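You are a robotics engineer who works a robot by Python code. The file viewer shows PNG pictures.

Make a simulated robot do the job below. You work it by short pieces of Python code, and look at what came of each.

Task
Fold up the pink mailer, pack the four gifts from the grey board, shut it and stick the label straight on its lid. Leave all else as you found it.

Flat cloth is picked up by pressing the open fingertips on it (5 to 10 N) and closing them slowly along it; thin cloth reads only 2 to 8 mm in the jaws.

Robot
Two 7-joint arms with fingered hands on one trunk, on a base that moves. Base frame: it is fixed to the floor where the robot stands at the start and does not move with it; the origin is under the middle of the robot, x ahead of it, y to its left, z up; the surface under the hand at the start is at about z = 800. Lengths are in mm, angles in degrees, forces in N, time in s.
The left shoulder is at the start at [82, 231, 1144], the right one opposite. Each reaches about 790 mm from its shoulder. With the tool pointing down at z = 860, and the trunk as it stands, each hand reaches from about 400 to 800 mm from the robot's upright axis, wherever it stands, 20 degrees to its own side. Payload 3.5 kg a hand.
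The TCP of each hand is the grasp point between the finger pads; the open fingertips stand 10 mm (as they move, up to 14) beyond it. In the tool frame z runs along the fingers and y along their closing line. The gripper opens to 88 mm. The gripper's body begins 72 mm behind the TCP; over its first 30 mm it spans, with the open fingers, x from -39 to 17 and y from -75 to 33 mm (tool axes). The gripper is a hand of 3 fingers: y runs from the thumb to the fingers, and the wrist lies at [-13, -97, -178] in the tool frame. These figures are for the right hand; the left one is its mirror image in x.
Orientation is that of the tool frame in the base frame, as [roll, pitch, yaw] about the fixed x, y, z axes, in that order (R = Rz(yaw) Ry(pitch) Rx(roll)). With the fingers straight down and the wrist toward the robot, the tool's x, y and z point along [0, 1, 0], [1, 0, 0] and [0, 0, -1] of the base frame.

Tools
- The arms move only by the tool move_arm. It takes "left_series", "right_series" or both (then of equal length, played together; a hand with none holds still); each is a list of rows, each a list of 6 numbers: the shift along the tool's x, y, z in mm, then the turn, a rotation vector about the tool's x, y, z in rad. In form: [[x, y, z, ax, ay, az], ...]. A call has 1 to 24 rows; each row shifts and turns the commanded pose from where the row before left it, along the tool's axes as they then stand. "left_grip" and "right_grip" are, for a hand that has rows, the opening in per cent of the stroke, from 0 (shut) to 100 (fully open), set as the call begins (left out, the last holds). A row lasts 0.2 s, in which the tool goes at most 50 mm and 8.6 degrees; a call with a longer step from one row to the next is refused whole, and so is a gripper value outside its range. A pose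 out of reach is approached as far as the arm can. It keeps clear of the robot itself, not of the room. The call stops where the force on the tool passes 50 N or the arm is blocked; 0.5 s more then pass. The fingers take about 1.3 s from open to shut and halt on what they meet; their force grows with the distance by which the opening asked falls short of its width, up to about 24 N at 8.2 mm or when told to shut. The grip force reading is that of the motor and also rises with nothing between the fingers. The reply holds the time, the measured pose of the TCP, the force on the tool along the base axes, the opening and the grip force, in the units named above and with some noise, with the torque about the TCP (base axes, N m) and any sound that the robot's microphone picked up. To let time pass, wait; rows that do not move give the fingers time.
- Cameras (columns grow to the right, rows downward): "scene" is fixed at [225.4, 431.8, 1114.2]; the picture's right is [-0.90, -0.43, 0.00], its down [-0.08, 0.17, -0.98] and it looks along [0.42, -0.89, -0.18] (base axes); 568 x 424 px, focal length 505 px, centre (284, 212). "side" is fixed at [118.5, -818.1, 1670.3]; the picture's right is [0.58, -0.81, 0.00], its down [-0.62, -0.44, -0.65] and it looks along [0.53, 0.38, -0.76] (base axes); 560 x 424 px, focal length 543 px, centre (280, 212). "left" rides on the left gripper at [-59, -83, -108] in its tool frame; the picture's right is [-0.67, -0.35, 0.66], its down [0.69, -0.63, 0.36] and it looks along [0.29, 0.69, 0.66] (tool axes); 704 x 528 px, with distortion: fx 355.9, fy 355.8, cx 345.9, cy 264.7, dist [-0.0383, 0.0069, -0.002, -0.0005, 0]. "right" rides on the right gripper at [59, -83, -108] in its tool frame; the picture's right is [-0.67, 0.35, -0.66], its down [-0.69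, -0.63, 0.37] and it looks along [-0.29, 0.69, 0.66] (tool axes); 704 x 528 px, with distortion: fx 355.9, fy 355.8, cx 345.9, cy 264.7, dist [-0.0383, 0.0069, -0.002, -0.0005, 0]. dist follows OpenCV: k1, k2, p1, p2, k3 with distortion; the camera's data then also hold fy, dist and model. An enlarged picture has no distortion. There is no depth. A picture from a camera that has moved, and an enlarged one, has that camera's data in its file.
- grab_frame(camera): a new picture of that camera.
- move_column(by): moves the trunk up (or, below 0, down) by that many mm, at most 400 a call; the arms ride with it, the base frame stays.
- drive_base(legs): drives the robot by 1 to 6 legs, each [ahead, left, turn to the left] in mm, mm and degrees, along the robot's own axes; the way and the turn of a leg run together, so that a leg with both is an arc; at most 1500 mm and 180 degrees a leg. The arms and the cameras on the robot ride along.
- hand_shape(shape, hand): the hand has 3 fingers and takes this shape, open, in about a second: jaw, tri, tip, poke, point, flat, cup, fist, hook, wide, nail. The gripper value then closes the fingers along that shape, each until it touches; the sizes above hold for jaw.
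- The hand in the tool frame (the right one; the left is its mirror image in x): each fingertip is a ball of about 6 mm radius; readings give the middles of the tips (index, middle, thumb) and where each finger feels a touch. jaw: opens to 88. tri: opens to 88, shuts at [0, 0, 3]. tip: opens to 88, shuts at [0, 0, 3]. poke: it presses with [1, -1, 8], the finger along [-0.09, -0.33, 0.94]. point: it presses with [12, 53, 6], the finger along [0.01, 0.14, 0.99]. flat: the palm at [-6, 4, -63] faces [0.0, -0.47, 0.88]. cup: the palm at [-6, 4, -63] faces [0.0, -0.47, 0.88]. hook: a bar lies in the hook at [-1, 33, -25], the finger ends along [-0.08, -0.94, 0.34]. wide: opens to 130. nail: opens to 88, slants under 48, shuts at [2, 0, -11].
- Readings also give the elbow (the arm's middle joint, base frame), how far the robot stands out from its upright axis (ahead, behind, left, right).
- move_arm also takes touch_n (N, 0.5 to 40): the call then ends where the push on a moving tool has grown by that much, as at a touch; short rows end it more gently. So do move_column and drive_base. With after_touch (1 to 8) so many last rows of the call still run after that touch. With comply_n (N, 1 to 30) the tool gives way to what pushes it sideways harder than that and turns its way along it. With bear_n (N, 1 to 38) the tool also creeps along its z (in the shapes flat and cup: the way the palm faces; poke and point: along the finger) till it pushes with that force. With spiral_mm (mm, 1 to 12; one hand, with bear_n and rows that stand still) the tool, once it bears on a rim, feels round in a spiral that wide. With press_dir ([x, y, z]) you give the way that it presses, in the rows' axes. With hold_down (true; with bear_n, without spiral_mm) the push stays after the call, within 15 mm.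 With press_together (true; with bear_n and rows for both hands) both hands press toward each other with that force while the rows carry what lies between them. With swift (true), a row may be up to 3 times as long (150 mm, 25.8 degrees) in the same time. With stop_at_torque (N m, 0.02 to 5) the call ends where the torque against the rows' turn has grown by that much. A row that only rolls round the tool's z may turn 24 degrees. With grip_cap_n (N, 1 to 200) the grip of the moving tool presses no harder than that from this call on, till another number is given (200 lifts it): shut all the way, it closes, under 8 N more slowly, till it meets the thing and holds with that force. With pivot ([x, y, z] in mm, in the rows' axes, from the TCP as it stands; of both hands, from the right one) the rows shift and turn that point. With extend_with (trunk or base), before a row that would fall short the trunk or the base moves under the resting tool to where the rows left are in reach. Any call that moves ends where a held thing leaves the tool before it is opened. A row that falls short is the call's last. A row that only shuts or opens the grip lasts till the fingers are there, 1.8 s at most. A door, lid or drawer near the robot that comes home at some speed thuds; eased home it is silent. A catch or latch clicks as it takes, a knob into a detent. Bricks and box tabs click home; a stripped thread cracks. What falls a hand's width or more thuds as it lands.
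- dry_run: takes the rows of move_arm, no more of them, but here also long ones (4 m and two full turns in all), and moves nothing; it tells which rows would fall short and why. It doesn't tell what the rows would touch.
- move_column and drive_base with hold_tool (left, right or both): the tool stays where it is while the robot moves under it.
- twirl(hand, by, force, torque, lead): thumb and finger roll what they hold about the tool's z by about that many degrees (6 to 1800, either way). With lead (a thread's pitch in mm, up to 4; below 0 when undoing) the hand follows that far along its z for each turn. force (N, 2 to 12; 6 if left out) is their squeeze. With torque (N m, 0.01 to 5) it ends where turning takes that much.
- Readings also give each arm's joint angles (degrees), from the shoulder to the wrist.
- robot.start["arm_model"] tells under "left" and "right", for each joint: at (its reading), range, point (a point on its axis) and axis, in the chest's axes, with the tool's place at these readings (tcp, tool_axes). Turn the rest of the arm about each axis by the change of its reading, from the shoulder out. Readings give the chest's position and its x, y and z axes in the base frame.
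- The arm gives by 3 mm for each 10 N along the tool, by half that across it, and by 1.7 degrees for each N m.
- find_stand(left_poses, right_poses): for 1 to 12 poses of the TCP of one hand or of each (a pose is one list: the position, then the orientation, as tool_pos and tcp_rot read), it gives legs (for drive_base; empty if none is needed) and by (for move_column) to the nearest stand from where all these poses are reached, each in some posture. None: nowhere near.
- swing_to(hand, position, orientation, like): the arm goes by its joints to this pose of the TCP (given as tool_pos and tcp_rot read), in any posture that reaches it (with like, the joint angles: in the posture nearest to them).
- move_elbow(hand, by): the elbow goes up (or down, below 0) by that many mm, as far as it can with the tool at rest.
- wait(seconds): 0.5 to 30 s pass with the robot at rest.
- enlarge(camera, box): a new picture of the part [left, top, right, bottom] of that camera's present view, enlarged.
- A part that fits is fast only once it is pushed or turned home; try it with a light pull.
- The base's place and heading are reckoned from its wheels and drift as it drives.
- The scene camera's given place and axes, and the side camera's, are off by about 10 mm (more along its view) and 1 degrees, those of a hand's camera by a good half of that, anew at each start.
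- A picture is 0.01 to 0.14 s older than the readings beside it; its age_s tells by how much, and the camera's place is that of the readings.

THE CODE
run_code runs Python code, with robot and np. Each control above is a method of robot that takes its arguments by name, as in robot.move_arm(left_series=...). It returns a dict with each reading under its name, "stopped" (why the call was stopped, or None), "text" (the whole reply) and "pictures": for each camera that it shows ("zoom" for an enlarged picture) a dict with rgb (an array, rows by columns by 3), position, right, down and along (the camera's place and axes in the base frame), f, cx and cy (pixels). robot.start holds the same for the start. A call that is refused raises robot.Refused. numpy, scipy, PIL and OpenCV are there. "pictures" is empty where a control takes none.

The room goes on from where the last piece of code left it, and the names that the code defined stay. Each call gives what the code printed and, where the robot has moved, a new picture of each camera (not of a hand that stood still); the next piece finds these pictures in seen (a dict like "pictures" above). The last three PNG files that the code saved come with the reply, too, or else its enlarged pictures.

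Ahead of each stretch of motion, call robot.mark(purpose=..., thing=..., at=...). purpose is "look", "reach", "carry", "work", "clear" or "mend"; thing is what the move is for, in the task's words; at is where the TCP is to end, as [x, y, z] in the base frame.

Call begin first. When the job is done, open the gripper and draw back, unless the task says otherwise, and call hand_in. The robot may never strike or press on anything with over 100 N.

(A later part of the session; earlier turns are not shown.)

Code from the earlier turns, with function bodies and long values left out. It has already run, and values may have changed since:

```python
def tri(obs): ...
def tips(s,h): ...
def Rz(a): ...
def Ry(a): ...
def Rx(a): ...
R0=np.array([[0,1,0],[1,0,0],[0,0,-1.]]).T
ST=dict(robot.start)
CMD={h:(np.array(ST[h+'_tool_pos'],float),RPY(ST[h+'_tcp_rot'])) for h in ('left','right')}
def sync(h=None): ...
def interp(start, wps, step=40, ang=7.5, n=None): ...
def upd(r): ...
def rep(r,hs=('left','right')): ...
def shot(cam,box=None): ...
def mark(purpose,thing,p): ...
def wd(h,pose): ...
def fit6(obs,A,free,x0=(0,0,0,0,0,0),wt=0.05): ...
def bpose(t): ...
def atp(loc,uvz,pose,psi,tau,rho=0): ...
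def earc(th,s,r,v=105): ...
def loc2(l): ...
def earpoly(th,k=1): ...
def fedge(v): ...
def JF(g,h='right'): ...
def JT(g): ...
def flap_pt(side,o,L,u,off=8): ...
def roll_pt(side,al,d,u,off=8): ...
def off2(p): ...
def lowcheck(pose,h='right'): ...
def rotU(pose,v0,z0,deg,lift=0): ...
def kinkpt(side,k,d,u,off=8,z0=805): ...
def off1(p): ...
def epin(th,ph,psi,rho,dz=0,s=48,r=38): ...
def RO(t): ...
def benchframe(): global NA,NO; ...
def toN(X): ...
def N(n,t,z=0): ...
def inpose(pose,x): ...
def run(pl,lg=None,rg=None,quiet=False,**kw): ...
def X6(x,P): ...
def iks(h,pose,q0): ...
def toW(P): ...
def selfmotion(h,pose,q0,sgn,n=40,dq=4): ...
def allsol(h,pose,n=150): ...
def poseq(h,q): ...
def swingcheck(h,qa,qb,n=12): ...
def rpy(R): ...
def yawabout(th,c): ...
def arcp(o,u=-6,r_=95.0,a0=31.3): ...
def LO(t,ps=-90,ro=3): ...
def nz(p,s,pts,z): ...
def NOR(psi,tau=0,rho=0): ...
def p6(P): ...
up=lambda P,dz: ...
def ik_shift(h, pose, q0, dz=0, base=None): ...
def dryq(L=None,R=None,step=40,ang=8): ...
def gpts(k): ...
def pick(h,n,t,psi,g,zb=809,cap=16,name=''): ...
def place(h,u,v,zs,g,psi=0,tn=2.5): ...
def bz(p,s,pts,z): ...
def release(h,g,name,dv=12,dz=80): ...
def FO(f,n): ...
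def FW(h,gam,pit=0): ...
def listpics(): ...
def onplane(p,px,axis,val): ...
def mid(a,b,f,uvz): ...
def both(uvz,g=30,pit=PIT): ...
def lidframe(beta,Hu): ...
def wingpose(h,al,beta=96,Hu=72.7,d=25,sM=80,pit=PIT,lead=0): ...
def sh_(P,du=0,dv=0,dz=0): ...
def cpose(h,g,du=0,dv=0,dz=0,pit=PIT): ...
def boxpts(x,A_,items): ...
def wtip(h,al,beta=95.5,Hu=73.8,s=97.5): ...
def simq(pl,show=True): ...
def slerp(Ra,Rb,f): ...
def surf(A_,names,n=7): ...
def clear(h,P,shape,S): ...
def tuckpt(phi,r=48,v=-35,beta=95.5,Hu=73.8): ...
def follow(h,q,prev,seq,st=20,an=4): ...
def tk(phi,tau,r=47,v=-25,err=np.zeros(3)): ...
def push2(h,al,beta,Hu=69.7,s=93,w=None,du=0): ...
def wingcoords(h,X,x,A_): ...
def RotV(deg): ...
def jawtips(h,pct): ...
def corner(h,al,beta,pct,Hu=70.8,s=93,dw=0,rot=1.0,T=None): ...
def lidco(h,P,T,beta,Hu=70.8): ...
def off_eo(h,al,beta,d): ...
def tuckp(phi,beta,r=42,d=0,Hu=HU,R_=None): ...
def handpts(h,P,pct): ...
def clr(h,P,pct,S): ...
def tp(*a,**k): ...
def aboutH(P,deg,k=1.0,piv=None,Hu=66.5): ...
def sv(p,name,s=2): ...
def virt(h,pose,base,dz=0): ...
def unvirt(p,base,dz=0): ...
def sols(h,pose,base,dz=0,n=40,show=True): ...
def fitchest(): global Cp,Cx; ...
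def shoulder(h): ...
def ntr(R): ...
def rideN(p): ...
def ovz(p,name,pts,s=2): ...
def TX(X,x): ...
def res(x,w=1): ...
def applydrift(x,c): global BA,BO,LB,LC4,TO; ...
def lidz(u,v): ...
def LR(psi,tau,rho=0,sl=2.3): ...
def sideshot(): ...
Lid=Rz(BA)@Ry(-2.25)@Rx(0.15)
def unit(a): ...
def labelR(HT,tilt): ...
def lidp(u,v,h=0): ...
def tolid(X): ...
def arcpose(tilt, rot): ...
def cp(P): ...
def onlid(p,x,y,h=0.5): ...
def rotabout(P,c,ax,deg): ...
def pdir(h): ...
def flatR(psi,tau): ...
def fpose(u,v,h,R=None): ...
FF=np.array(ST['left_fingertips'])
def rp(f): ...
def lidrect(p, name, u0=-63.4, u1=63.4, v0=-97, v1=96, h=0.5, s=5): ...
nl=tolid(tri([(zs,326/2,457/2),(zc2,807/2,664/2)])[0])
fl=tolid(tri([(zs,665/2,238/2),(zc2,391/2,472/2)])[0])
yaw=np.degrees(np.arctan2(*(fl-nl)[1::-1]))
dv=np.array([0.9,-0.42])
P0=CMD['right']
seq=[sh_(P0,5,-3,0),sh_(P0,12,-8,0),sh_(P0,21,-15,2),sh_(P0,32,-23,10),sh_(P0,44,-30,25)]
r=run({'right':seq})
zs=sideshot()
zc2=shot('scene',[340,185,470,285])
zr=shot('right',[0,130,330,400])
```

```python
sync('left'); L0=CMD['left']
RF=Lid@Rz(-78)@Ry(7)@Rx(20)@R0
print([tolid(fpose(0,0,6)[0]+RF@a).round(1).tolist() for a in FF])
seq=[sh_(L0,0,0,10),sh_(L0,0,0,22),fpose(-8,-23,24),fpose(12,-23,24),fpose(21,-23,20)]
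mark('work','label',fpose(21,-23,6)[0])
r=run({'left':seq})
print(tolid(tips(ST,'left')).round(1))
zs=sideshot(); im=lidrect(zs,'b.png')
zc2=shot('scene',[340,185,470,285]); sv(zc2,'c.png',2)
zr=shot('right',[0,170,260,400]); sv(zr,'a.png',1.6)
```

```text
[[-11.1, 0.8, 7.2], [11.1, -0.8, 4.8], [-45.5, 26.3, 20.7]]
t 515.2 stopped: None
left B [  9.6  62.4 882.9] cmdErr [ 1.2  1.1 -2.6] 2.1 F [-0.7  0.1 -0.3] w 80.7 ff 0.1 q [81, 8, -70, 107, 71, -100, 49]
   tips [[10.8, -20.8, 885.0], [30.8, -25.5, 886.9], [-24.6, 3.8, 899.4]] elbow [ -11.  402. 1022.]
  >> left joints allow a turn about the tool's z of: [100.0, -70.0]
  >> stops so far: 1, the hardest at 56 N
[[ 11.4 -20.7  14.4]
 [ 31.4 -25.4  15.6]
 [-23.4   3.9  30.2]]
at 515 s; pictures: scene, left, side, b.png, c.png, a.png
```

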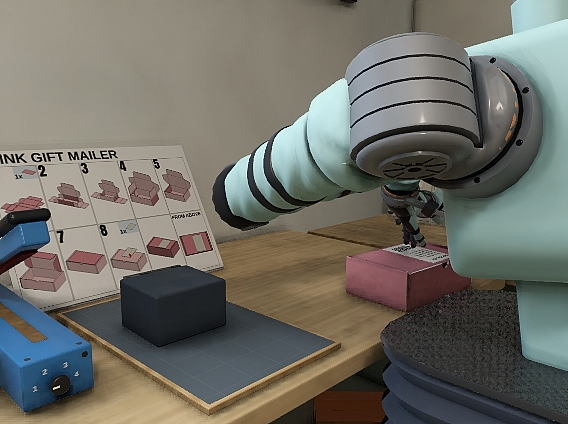

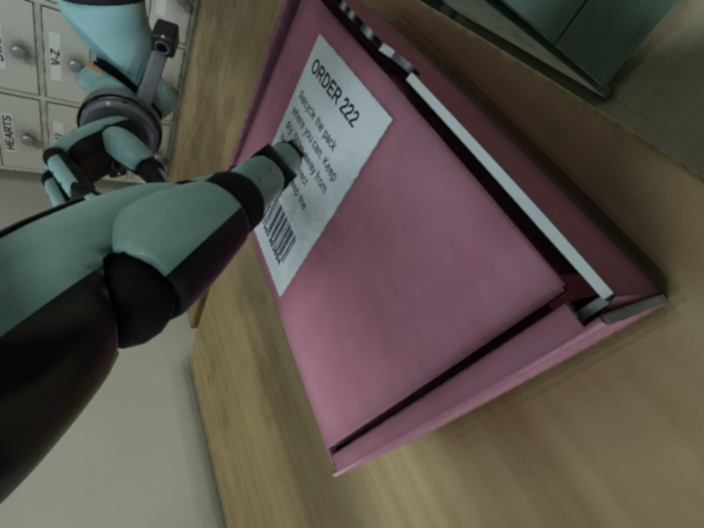

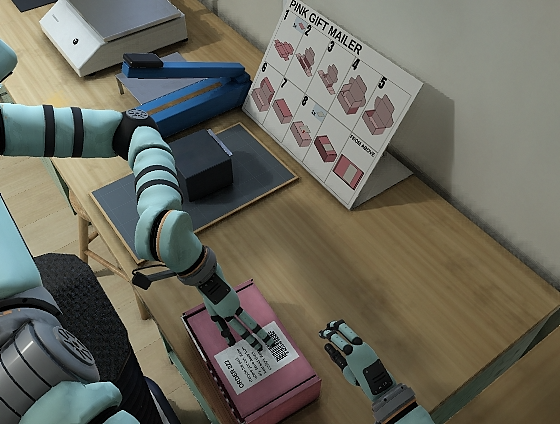

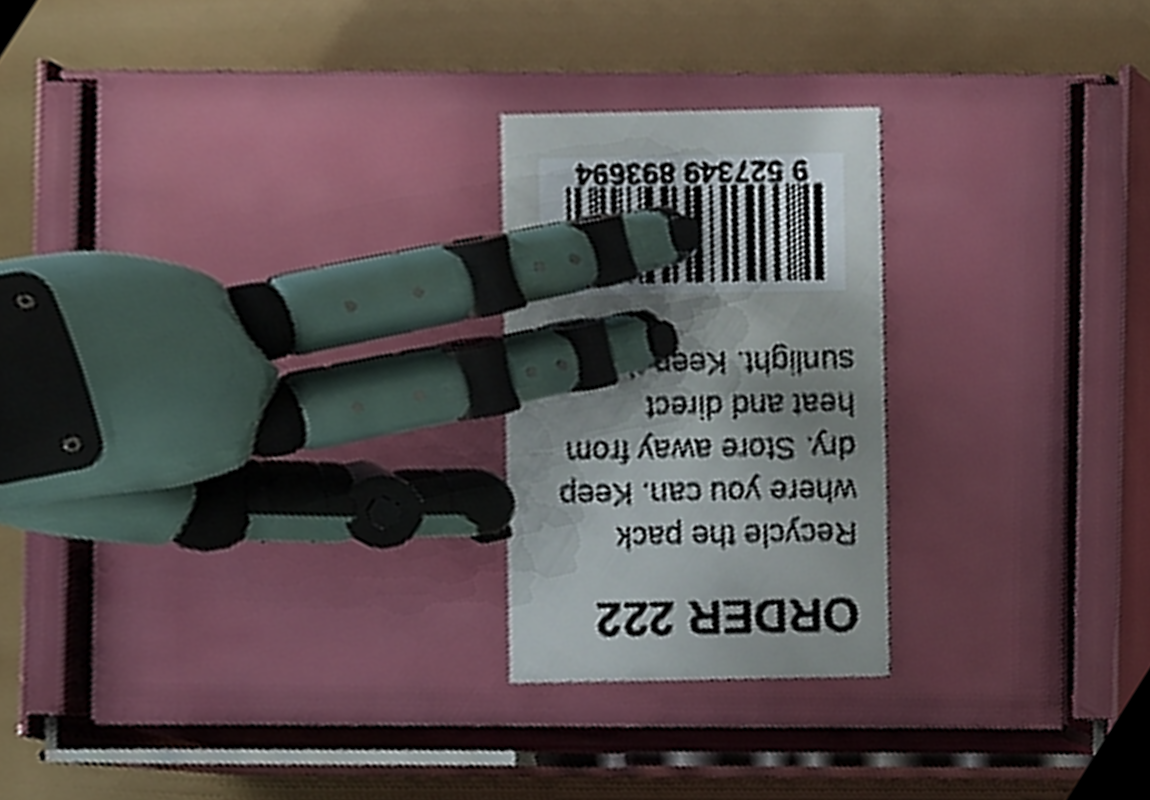

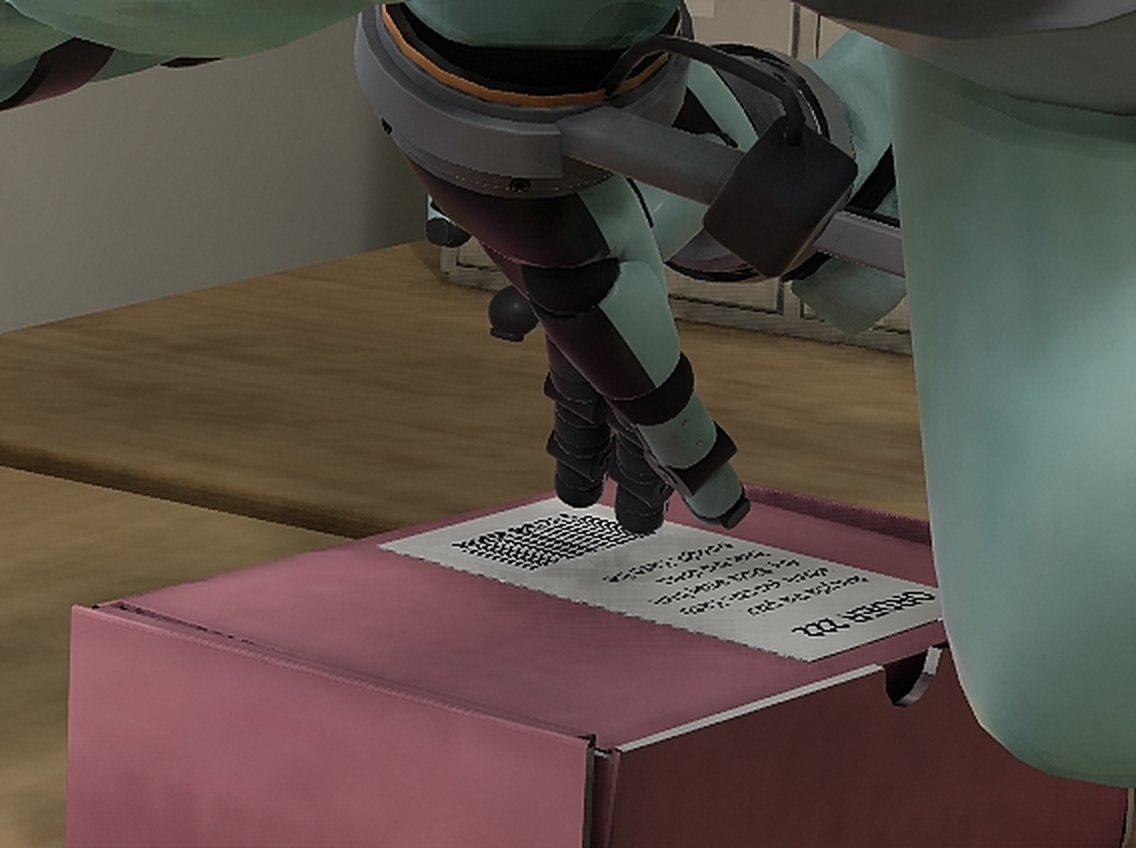

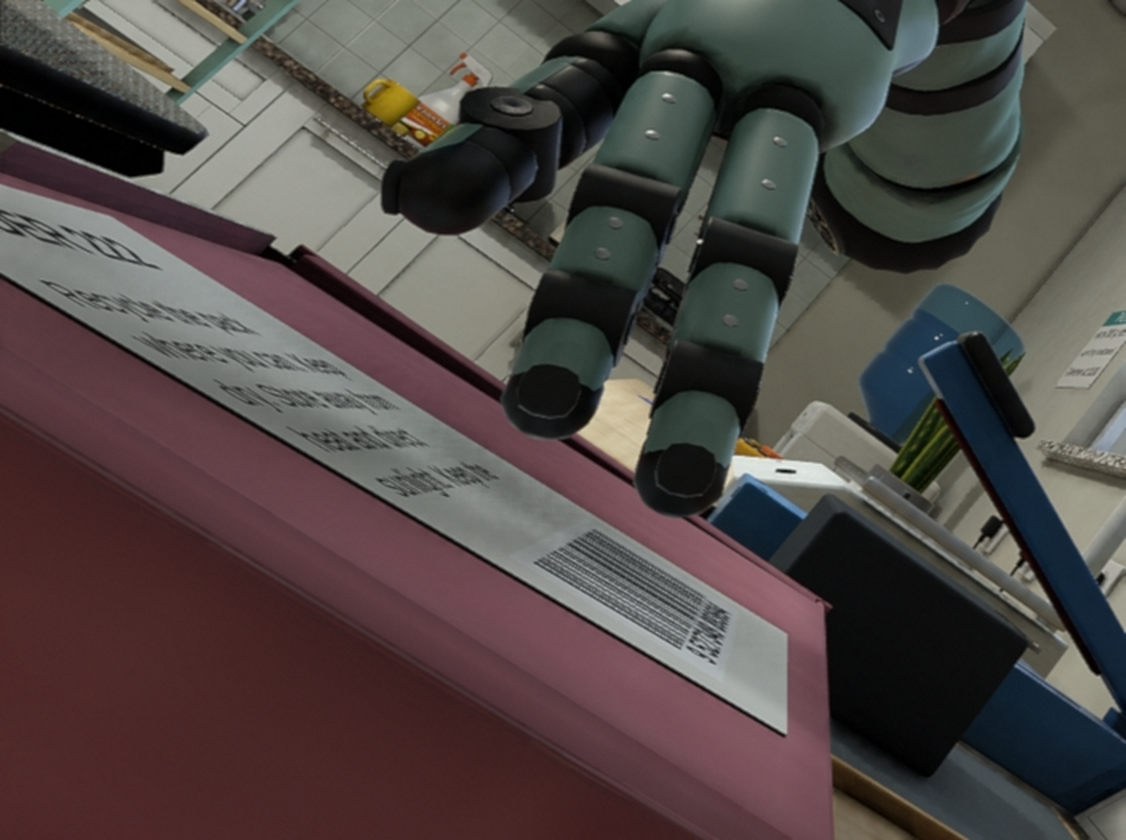

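```python
def press(n=6):
    r=run({'left':[CMD['left']]*n},bear_n=14,press_dir=pdir('left'),quiet=True)
    print('  pressed',r['stopped'],np.round(r['left_contact_force'],1),tolid(tips(ST,'left')).round(0).tolist(),[l for l in r['text'].split('\n') if any(k in l for k in('sound','left_touch'))])
    return r
def dab(u,v,first=False):
    mark('work','label',fpose(u,v,0)[0])
    L0=CMD['left']
    if first: seq=[fpose(u,v,12),fpose(u,v,5)]
    else:
        up=sh_(L0,0,0,19); seq=[sh_(L0,0,0,9),up]+interp(up,[fpose(u,v,20)],step=26)+[fpose(u,v,11),fpose(u,v,4)]
    r=run({'left':seq},quiet=True)
    if r['stopped']: print('stopped',r['stopped']); return r
    return press()
r=dab(20,-22,True)
if not r['stopped']: r=dab(38,-47)
zs=sideshot(); im=lidrect(zs,'b.png')
zr=shot('right',[0,170,260,400]); sv(zr,'a.png',1.6)
```

```text
pressed None [ 1.3  1.1 14. ] [[10.0, -21.0, 3.0], [30.0, -25.0, 4.0], [-25.0, 5.0, 15.0]] ['left_touch: [[-9.3, 82.6, -19.8], [8.0, 89.8, -13.6], -]']
  pressed None [ 0.9  1.7 16. ] [[29.0, -48.0, 4.0], [50.0, -52.0, 4.0], [-6.0, -21.0, 16.0]] ['left_touch: [[-10.2, 82.8, -18.9], [7.9, 91.0, -14.1], -]']
at 521 s; pictures: scene, left, side, b.png, a.png
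```

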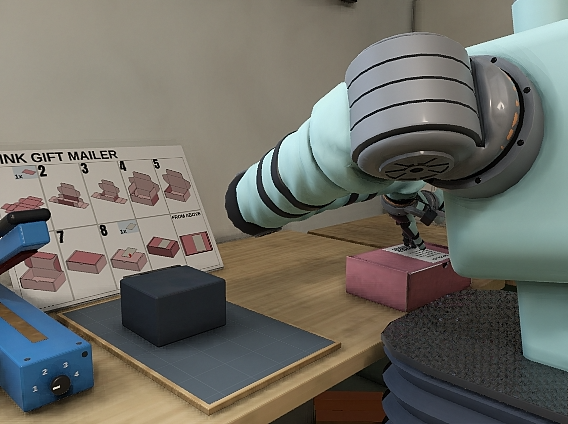

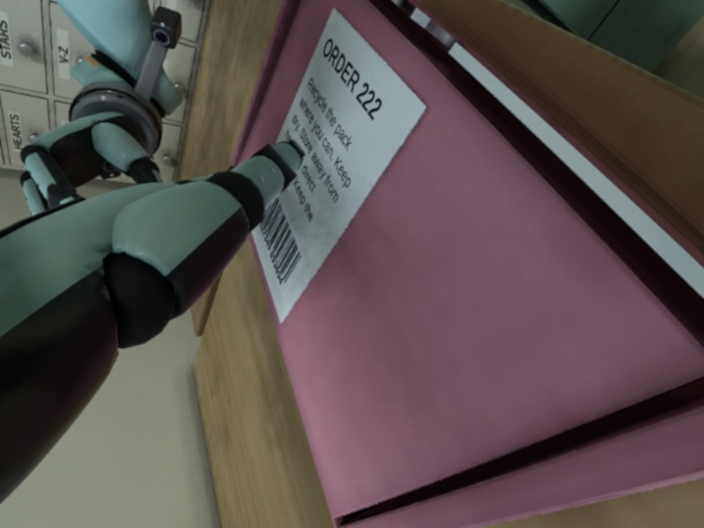

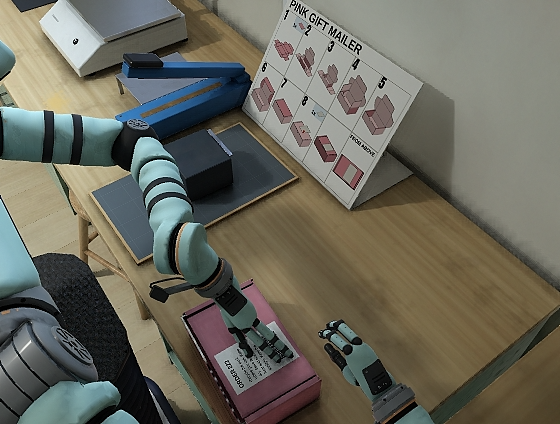

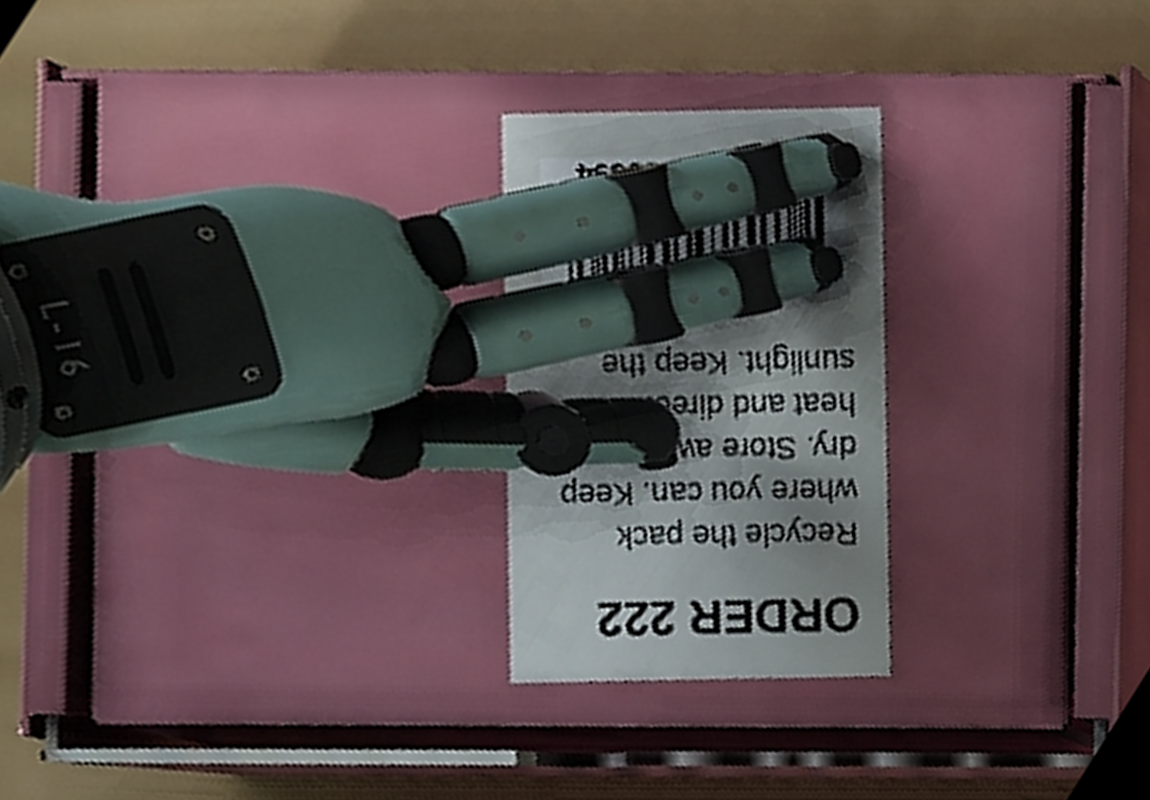

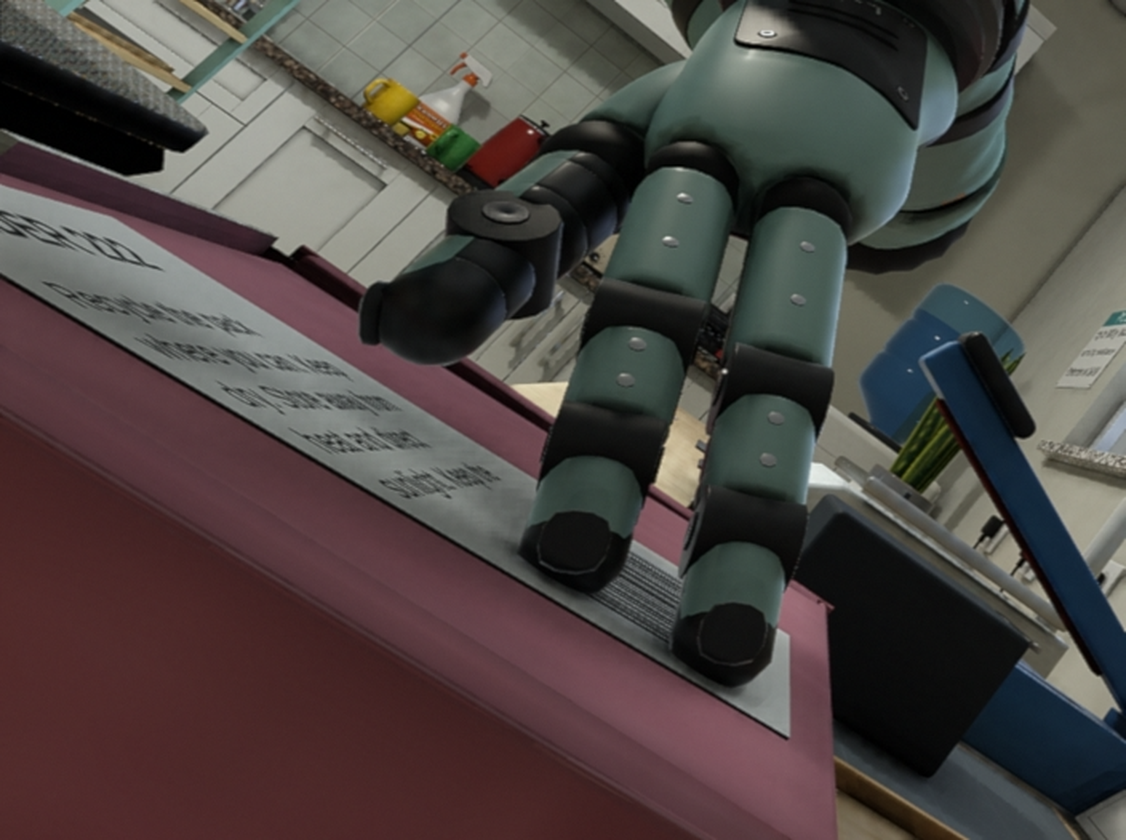

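```python
for u,v in[(0,-48),(-37,-48)]:
    r=dab(u,v)
    if r['stopped']: break
if not r['stopped']:
    for u,v in[(-37,3),(0,3),(38,4)]:
        r=dab(u,v)
        if r['stopped']: break
zs=sideshot(); im=lidrect(zs,'b.png')
zr=shot('right',[0,170,260,400]); sv(zr,'a.png',1.6)
```

```text
pressed None [ 2.5  1.8 11.3] [[-16.0, -50.0, 3.0], [8.0, -54.0, 2.0], [-48.0, -22.0, 14.0]] ['left_touch: [[-14.4, 86.4, -22.3], [9.2, 91.1, -14.4], -]']
  pressed None [ 0.6  2.4 13.6] [[-45.0, -48.0, 3.0], [-26.0, -53.0, 4.0], [-81.0, -22.0, 15.0]] ['left_touch: [[-9.8, 82.8, -19.1], [7.8, 90.8, -13.9], -]']
  pressed None [ 1.6  2.8 14.1] [[-47.0, 1.0, 4.0], [-27.0, -4.0, 5.0], [-82.0, 26.0, 16.0]] ['left_touch: [[-9.5, 82.6, -18.6], [7.4, 89.9, -12.6], -]']
  pressed None [-1.5  4.  14. ] [[-16.0, -0.0, 3.0], [8.0, -1.0, 4.0], [-48.0, 30.0, 15.0]] ['left_touch: [[-13.3, 83.9, -21.1], [9.2, 89.9, -13.1], -]']
  pressed None [ 1.   4.2 13.9] [[28.0, 2.0, 2.0], [50.0, -1.0, 4.0], [-6.0, 31.0, 13.0]] ['left_touch: [[-11.4, 84.0, -20.8], [7.7, 91.4, -15.0], -]']
at 538 s; pictures: scene, left, side, b.png, a.png
```

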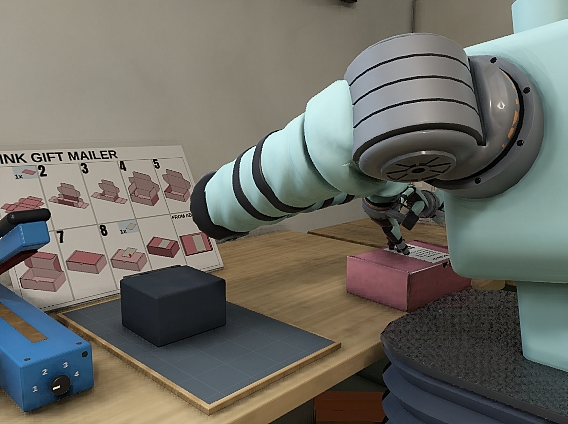

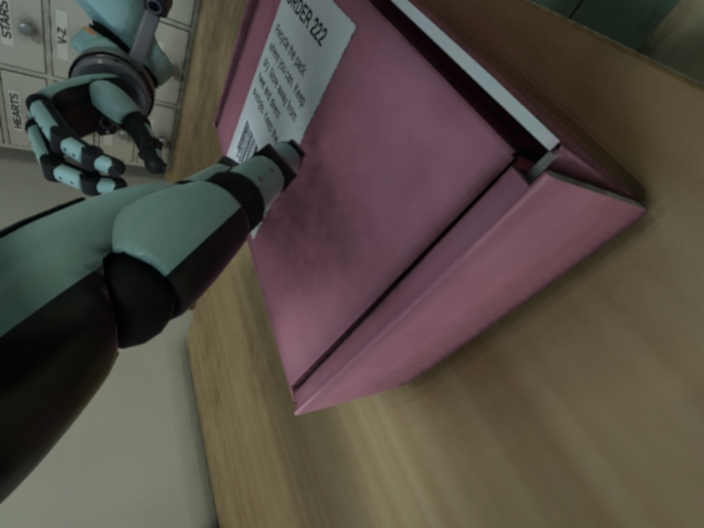

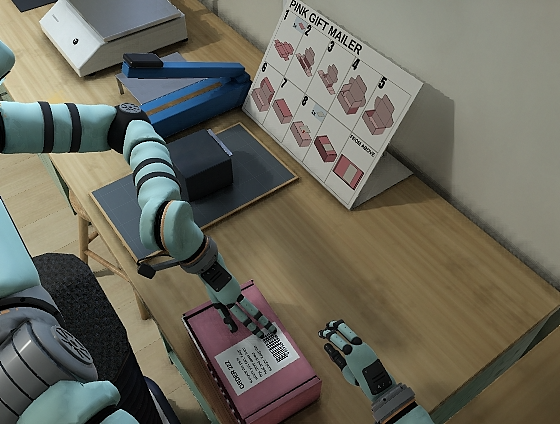

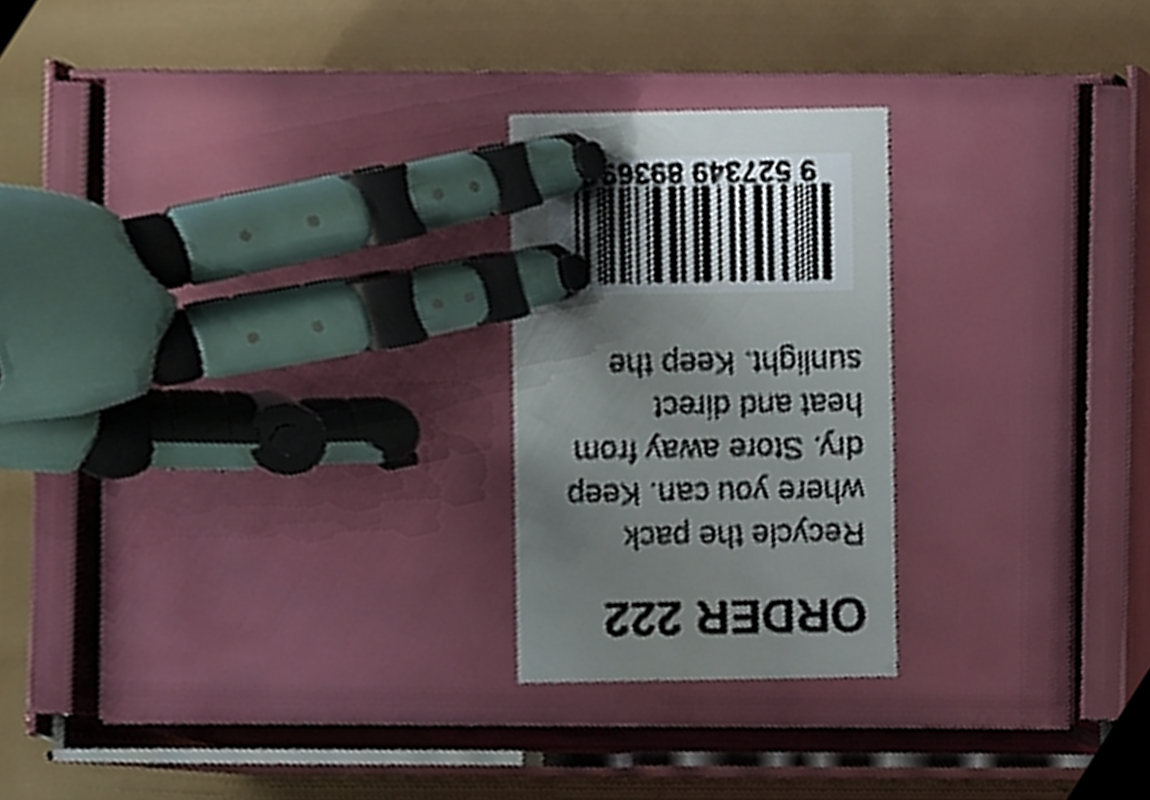

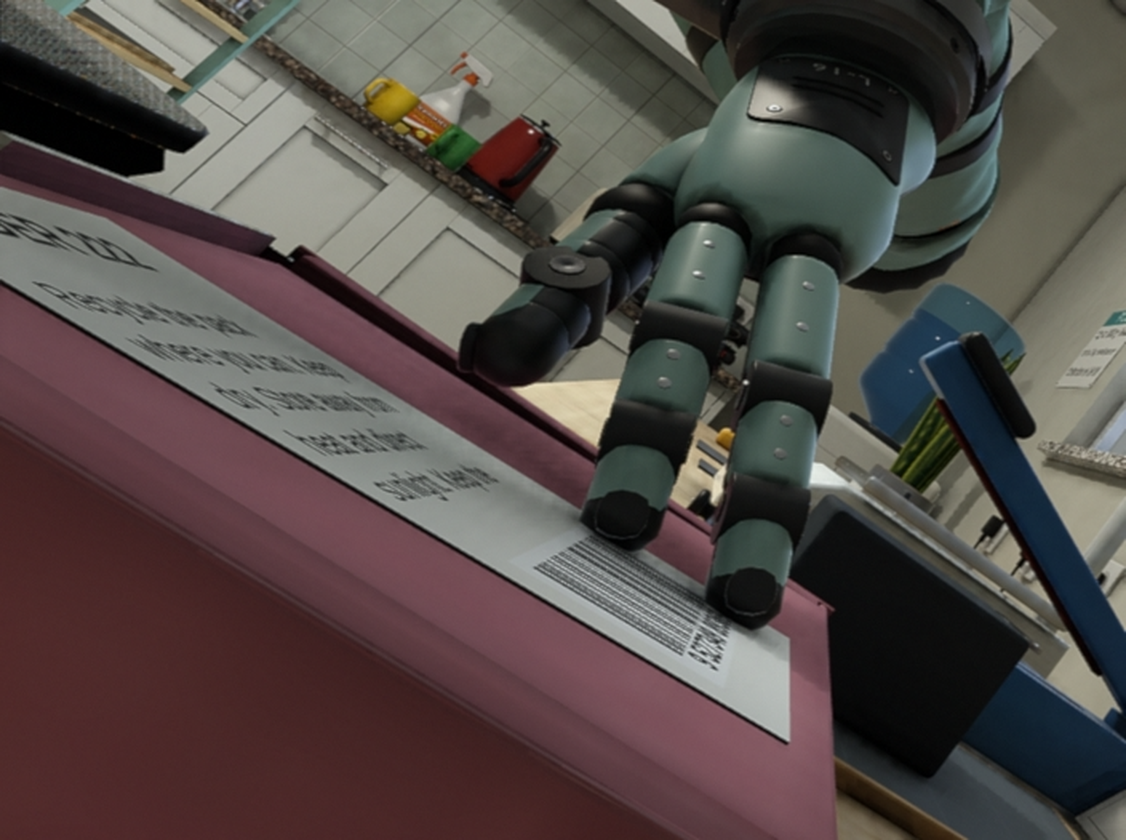

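```python
im0=im.copy()
L0=CMD['left']
mark('work','label',sh_(L0,7,0,6)[0])
r=run({'left':[sh_(L0,0,-1.5,4),sh_(L0,0,-2.5,7.5)]},quiet=True); L1=CMD['left']
r=run({'left':[L1]*4+[sh_(L1,s,0,0) for s in(1.5,3,4.5,6,7.5,7.5)]},bear_n=2.5,press_dir=pdir('left'))
print([l for l in r['text'].split('\n') if any(k in l for k in('mean','sound','contact_force'))],tolid(tips(ST,'left')).round(1))
zs=sideshot(); im=lidrect(zs,'b.png')
def edges(im):
    g=im.astype(float); o={}
    W=g[...,1]
    def ex(y0,y1,x0,x1,ax,ch=W):
        p=ch[y0:y1,x0:x1].mean(1-ax if ax==0 else 0); d=np.abs(np.gradient(p)); k=d.argmax(); a=max(k-4,0); w=d[a:k+5]; return round((y0 if ax==0 else x0)+(np.arange(a,a+len(w))*w).sum()/w.sum(),1)
    o['lab_back']=ex(55,150,700,860,0); o['lab_front']=ex(630,700,720,860,0) ; o['lab_right_far']=ex(130,160,860,930,1); o['lab_right_near']=ex(640,660,870,930,1)
    o['wall_front']=ex(700,790,250,480,0); o['gap_right_far']=ex(130,160,1040,1085,1); o['gap_right_near']=ex(640,660,1040,1078,1)
    return o
print(edges(im0)); print(edges(im))
```

```text
t 541.8 stopped: None
left B [ 35.5  85.4 872. ] cmdErr [ 0.4 -1.3 -0.5] 2.1 F [-0.8 -0.5  1.6] w 80.7 ff 0.1 q [80, 13, -71, 107, 70, -94, 44]
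   tips [[37.0, 2.1, 874.7], [57.4, -2.3, 877.1], [1.7, 26.5, 888.7]] elbow [  -7.  424. 1027.]
  >> left_touch: [[-10.9, 82.5, -16.9], -, -]
  >> left joints allow a turn about the tool's z of: [110.0, -80.0]
  >> stops so far: 1, the hardest at 56 N
['left_contact_force: [-0.9, -0.1, 1.6]', 'right_contact_force: [0.7, 0.0, 0.7]'] [[37.2  2.1  3. ]
 [57.6 -2.3  4.7]
 [ 2.4 26.6 18.4]]
{'lab_back': np.float64(109.0), 'lab_front': np.float64(677.9), 'lab_right_far': np.float64(887.9), 'lab_right_near': np.float64(896.2), 'wall_front': np.float64(749.3), 'gap_right_far': np.float64(1077.5), 'gap_right_near': np.float64(1069.1)}
{'lab_back': np.float64(108.7), 'lab_front': np.float64(677.3), 'lab_right_far': np.float64(887.9), 'lab_right_near': np.float64(896.2), 'wall_front': np.float64(749.3), 'gap_right_far': np.float64(1077.5), 'gap_right_near': np.float64(1069.2)}
at 542 s; pictures: scene, left, side, b.png
```

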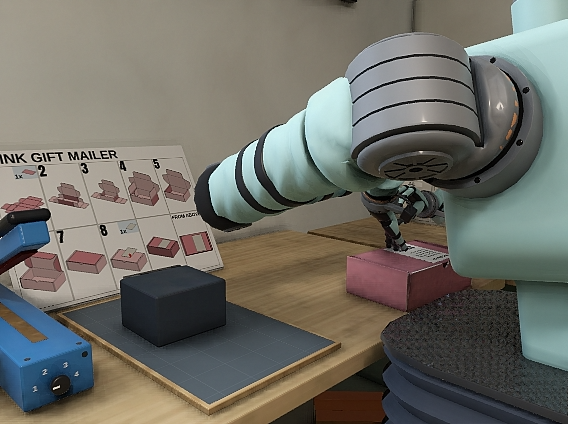

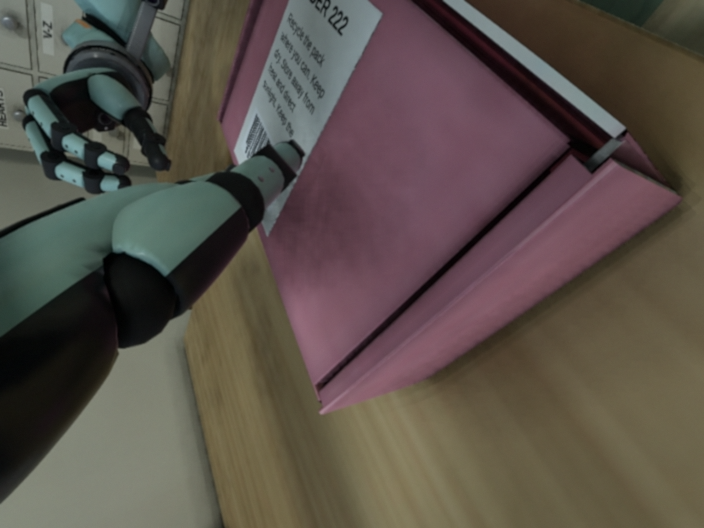

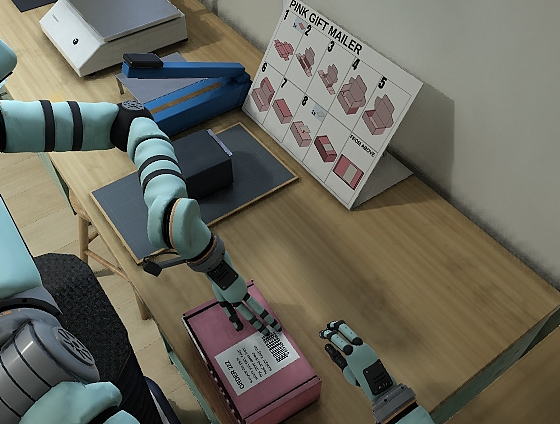

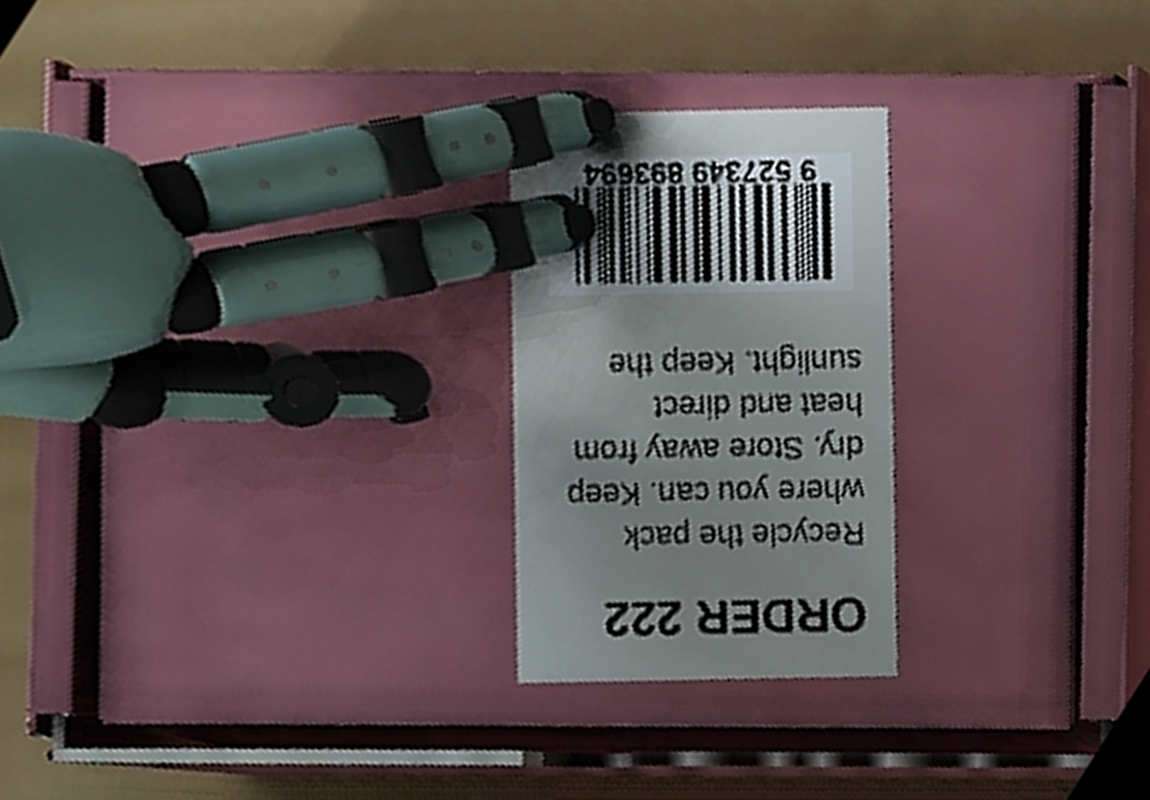

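```python
sync('left'); sync('right'); L0=CMD['left']
Lend=(N(630,-130,1010),NOR(-55,0)); Rend=(N(735,-440,1020),NOR(66,45))
up=sh_(L0,0,3,22)
pl={'left':[sh_(L0,0,0,8),up]+interp(up,[Lend],n=7),'right':interp(CMD['right'],[Rend],n=8)}
o=simq(pl); d=run(dict(pl),dry=True)
if 'every row' in d['text']:
    mark('clear','pink mailer',Lend[0]); r=run(pl,rg=100,grip_cap_n=200)
    r=robot.hand_shape(shape='jaw',hand='left'); upd(r); rep(r,['left','right'])
    print(toN(ST['left_elbow']).round(0),toN(ST['right_elbow']).round(0))
    zs=sideshot(); sv(zs,'a.png',2); im=lidrect(zs,'b.png')
    zc2=shot('scene',[335,215,475,320]); sv(zc2,'c.png',2)
```

```text
left 0 [ 81.  13. -70. 106.  71. -95.  44.] 0.2 elbowN [ 601.   52. 1027.]
left 1 [ 82.  14. -69. 107.  74. -96.  45.] 0.0 elbowN [ 604.   53. 1036.]
left 2 [ 82.  18. -66. 112.  77. -98.  50.] 0.3 elbowN [ 608.   77. 1041.]
left 3 [ 82.  23. -63. 116.  81. -99.  54.] 0.0 elbowN [ 610.  102. 1048.]
left 4 [ 81.  28. -60. 120.  84. -99.  58.] 0.0 elbowN [ 610.  127. 1056.]
left 5 [ 81.  33. -57. 123.  88. -99.  61.] 0.0 elbowN [ 607.  152. 1065.]
left 6 [ 81.  38. -54. 126.  92. -98.  64.] 0.0 elbowN [ 602.  177. 1074.]
left 7 [ 80.  43. -50. 128.  96. -97.  66.] 0.0 elbowN [ 595.  203. 1083.]
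left 8 [ 79.  48. -47. 129. 100. -96.  68.] 0.0 elbowN [ 584.  228. 1093.]
right 0 [ 29.  73. -33.  78. -34. 100.  45.] 0.0 elbowN [ 400. -661. 1031.]
right 1 [ 29.  75. -32.  81. -31.  93.  49.] 0.0 elbowN [ 396. -665. 1042.]
right 2 [ 29.  78. -31.  84. -28.  86.  53.] 0.0 elbowN [ 393. -669. 1053.]
right 3 [ 29.  80. -30.  87. -26.  80.  57.] 0.0 elbowN [ 391. -672. 1065.]
right 4 [ 29.  82. -29.  90. -24.  74.  61.] 0.0 elbowN [ 389. -674. 1076.]
right 5 [ 30.  84. -28.  92. -23.  68.  65.] 0.0 elbowN [ 388. -676. 1088.]
right 6 [ 31.  86. -28.  95. -22.  62.  69.] 0.0 elbowN [ 387. -677. 1099.]
right 7 [ 33.  88. -28.  97. -22.  57.  73.] 0.0 elbowN [ 388. -678. 1111.]
9 every row is in reach
left fingertips at the last pose, as now bent (base frame): [[563.0, -416.0, 1031.0], [584.0, -419.0, 1027.0], [532.0, -389.0, 1049.0]]
right fingertips at the last pose, as now bent (base frame): [[551.0, -649.0, 1029.0], [562.0, -659.0, 1029.0], [541.0, -666.0, 1009.0]]
t 544.1 stopped: None
left B [  38.9  247.3 1010.8] cmdErr [0.6 1.  0.8] 0.4 F [-0.   0.3 -0.1] w 80.7 ff 0.0 q [80, 49, -47, 130, 100, -95, 68]
   tips [[81.8, 178.7, 1030.8], [101.7, 184.3, 1026.9], [42.5, 189.6, 1050.1]] elbow [ -36.  604. 1097.]
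right B [ 167.1  -54.2 1021. ] cmdErr [1.7 1.2 1. ] 0.3 F [-0.2  0.4 -0.7] w 81.7 ff 0.1 q [33, 88, -28, 97, -21, 56, 73]
   tips [[174.0, -19.6, 1051.7], [187.5, -22.6, 1054.6], [155.9, -86.1, 984.8]] elbow [-165. -320. 1112.]
  >> left joints allow a turn about the tool's z of: [100.0, -130.0]
  >> right joints allow a turn about the tool's z of: [60.0, -360.0]
  >> stops so far: 1, the hardest at 56 N
t 545.1 stopped: None
left B [  39.5  247.1 1009.2] cmdErr [ 1.2  0.8 -0.8] 0.5 F [0.5 0.  0.3] w 80.9 ff 0.0 q [80, 49, -48, 130, 100, -95, 68]
   tips [[69.4, 202.7, 1008.1], [79.2, 211.5, 1006.0], [6.4, 274.1, 1005.8]] elbow [ -36.  604. 1097.]
right B [ 167.1  -54.3 1020.8] cmdErr [1.7 1.1 0.8] 0.4 F [-0.5 -0.9  0.4] w 81.7 ff 0.1 q [33, 88, -28, 98, -21, 56, 73]
   tips [[174.1, -19.7, 1051.6], [187.5, -22.7, 1054.5], [156.0, -86.1, 984.6]] elbow [-165. -320. 1112.]
  >> stops so far: 1, the hardest at 56 N
[ 582.  232. 1097.] [ 386. -681. 1112.]
at 547 s; pictures: scene, right, left, side, a.png, b.png, c.png
```

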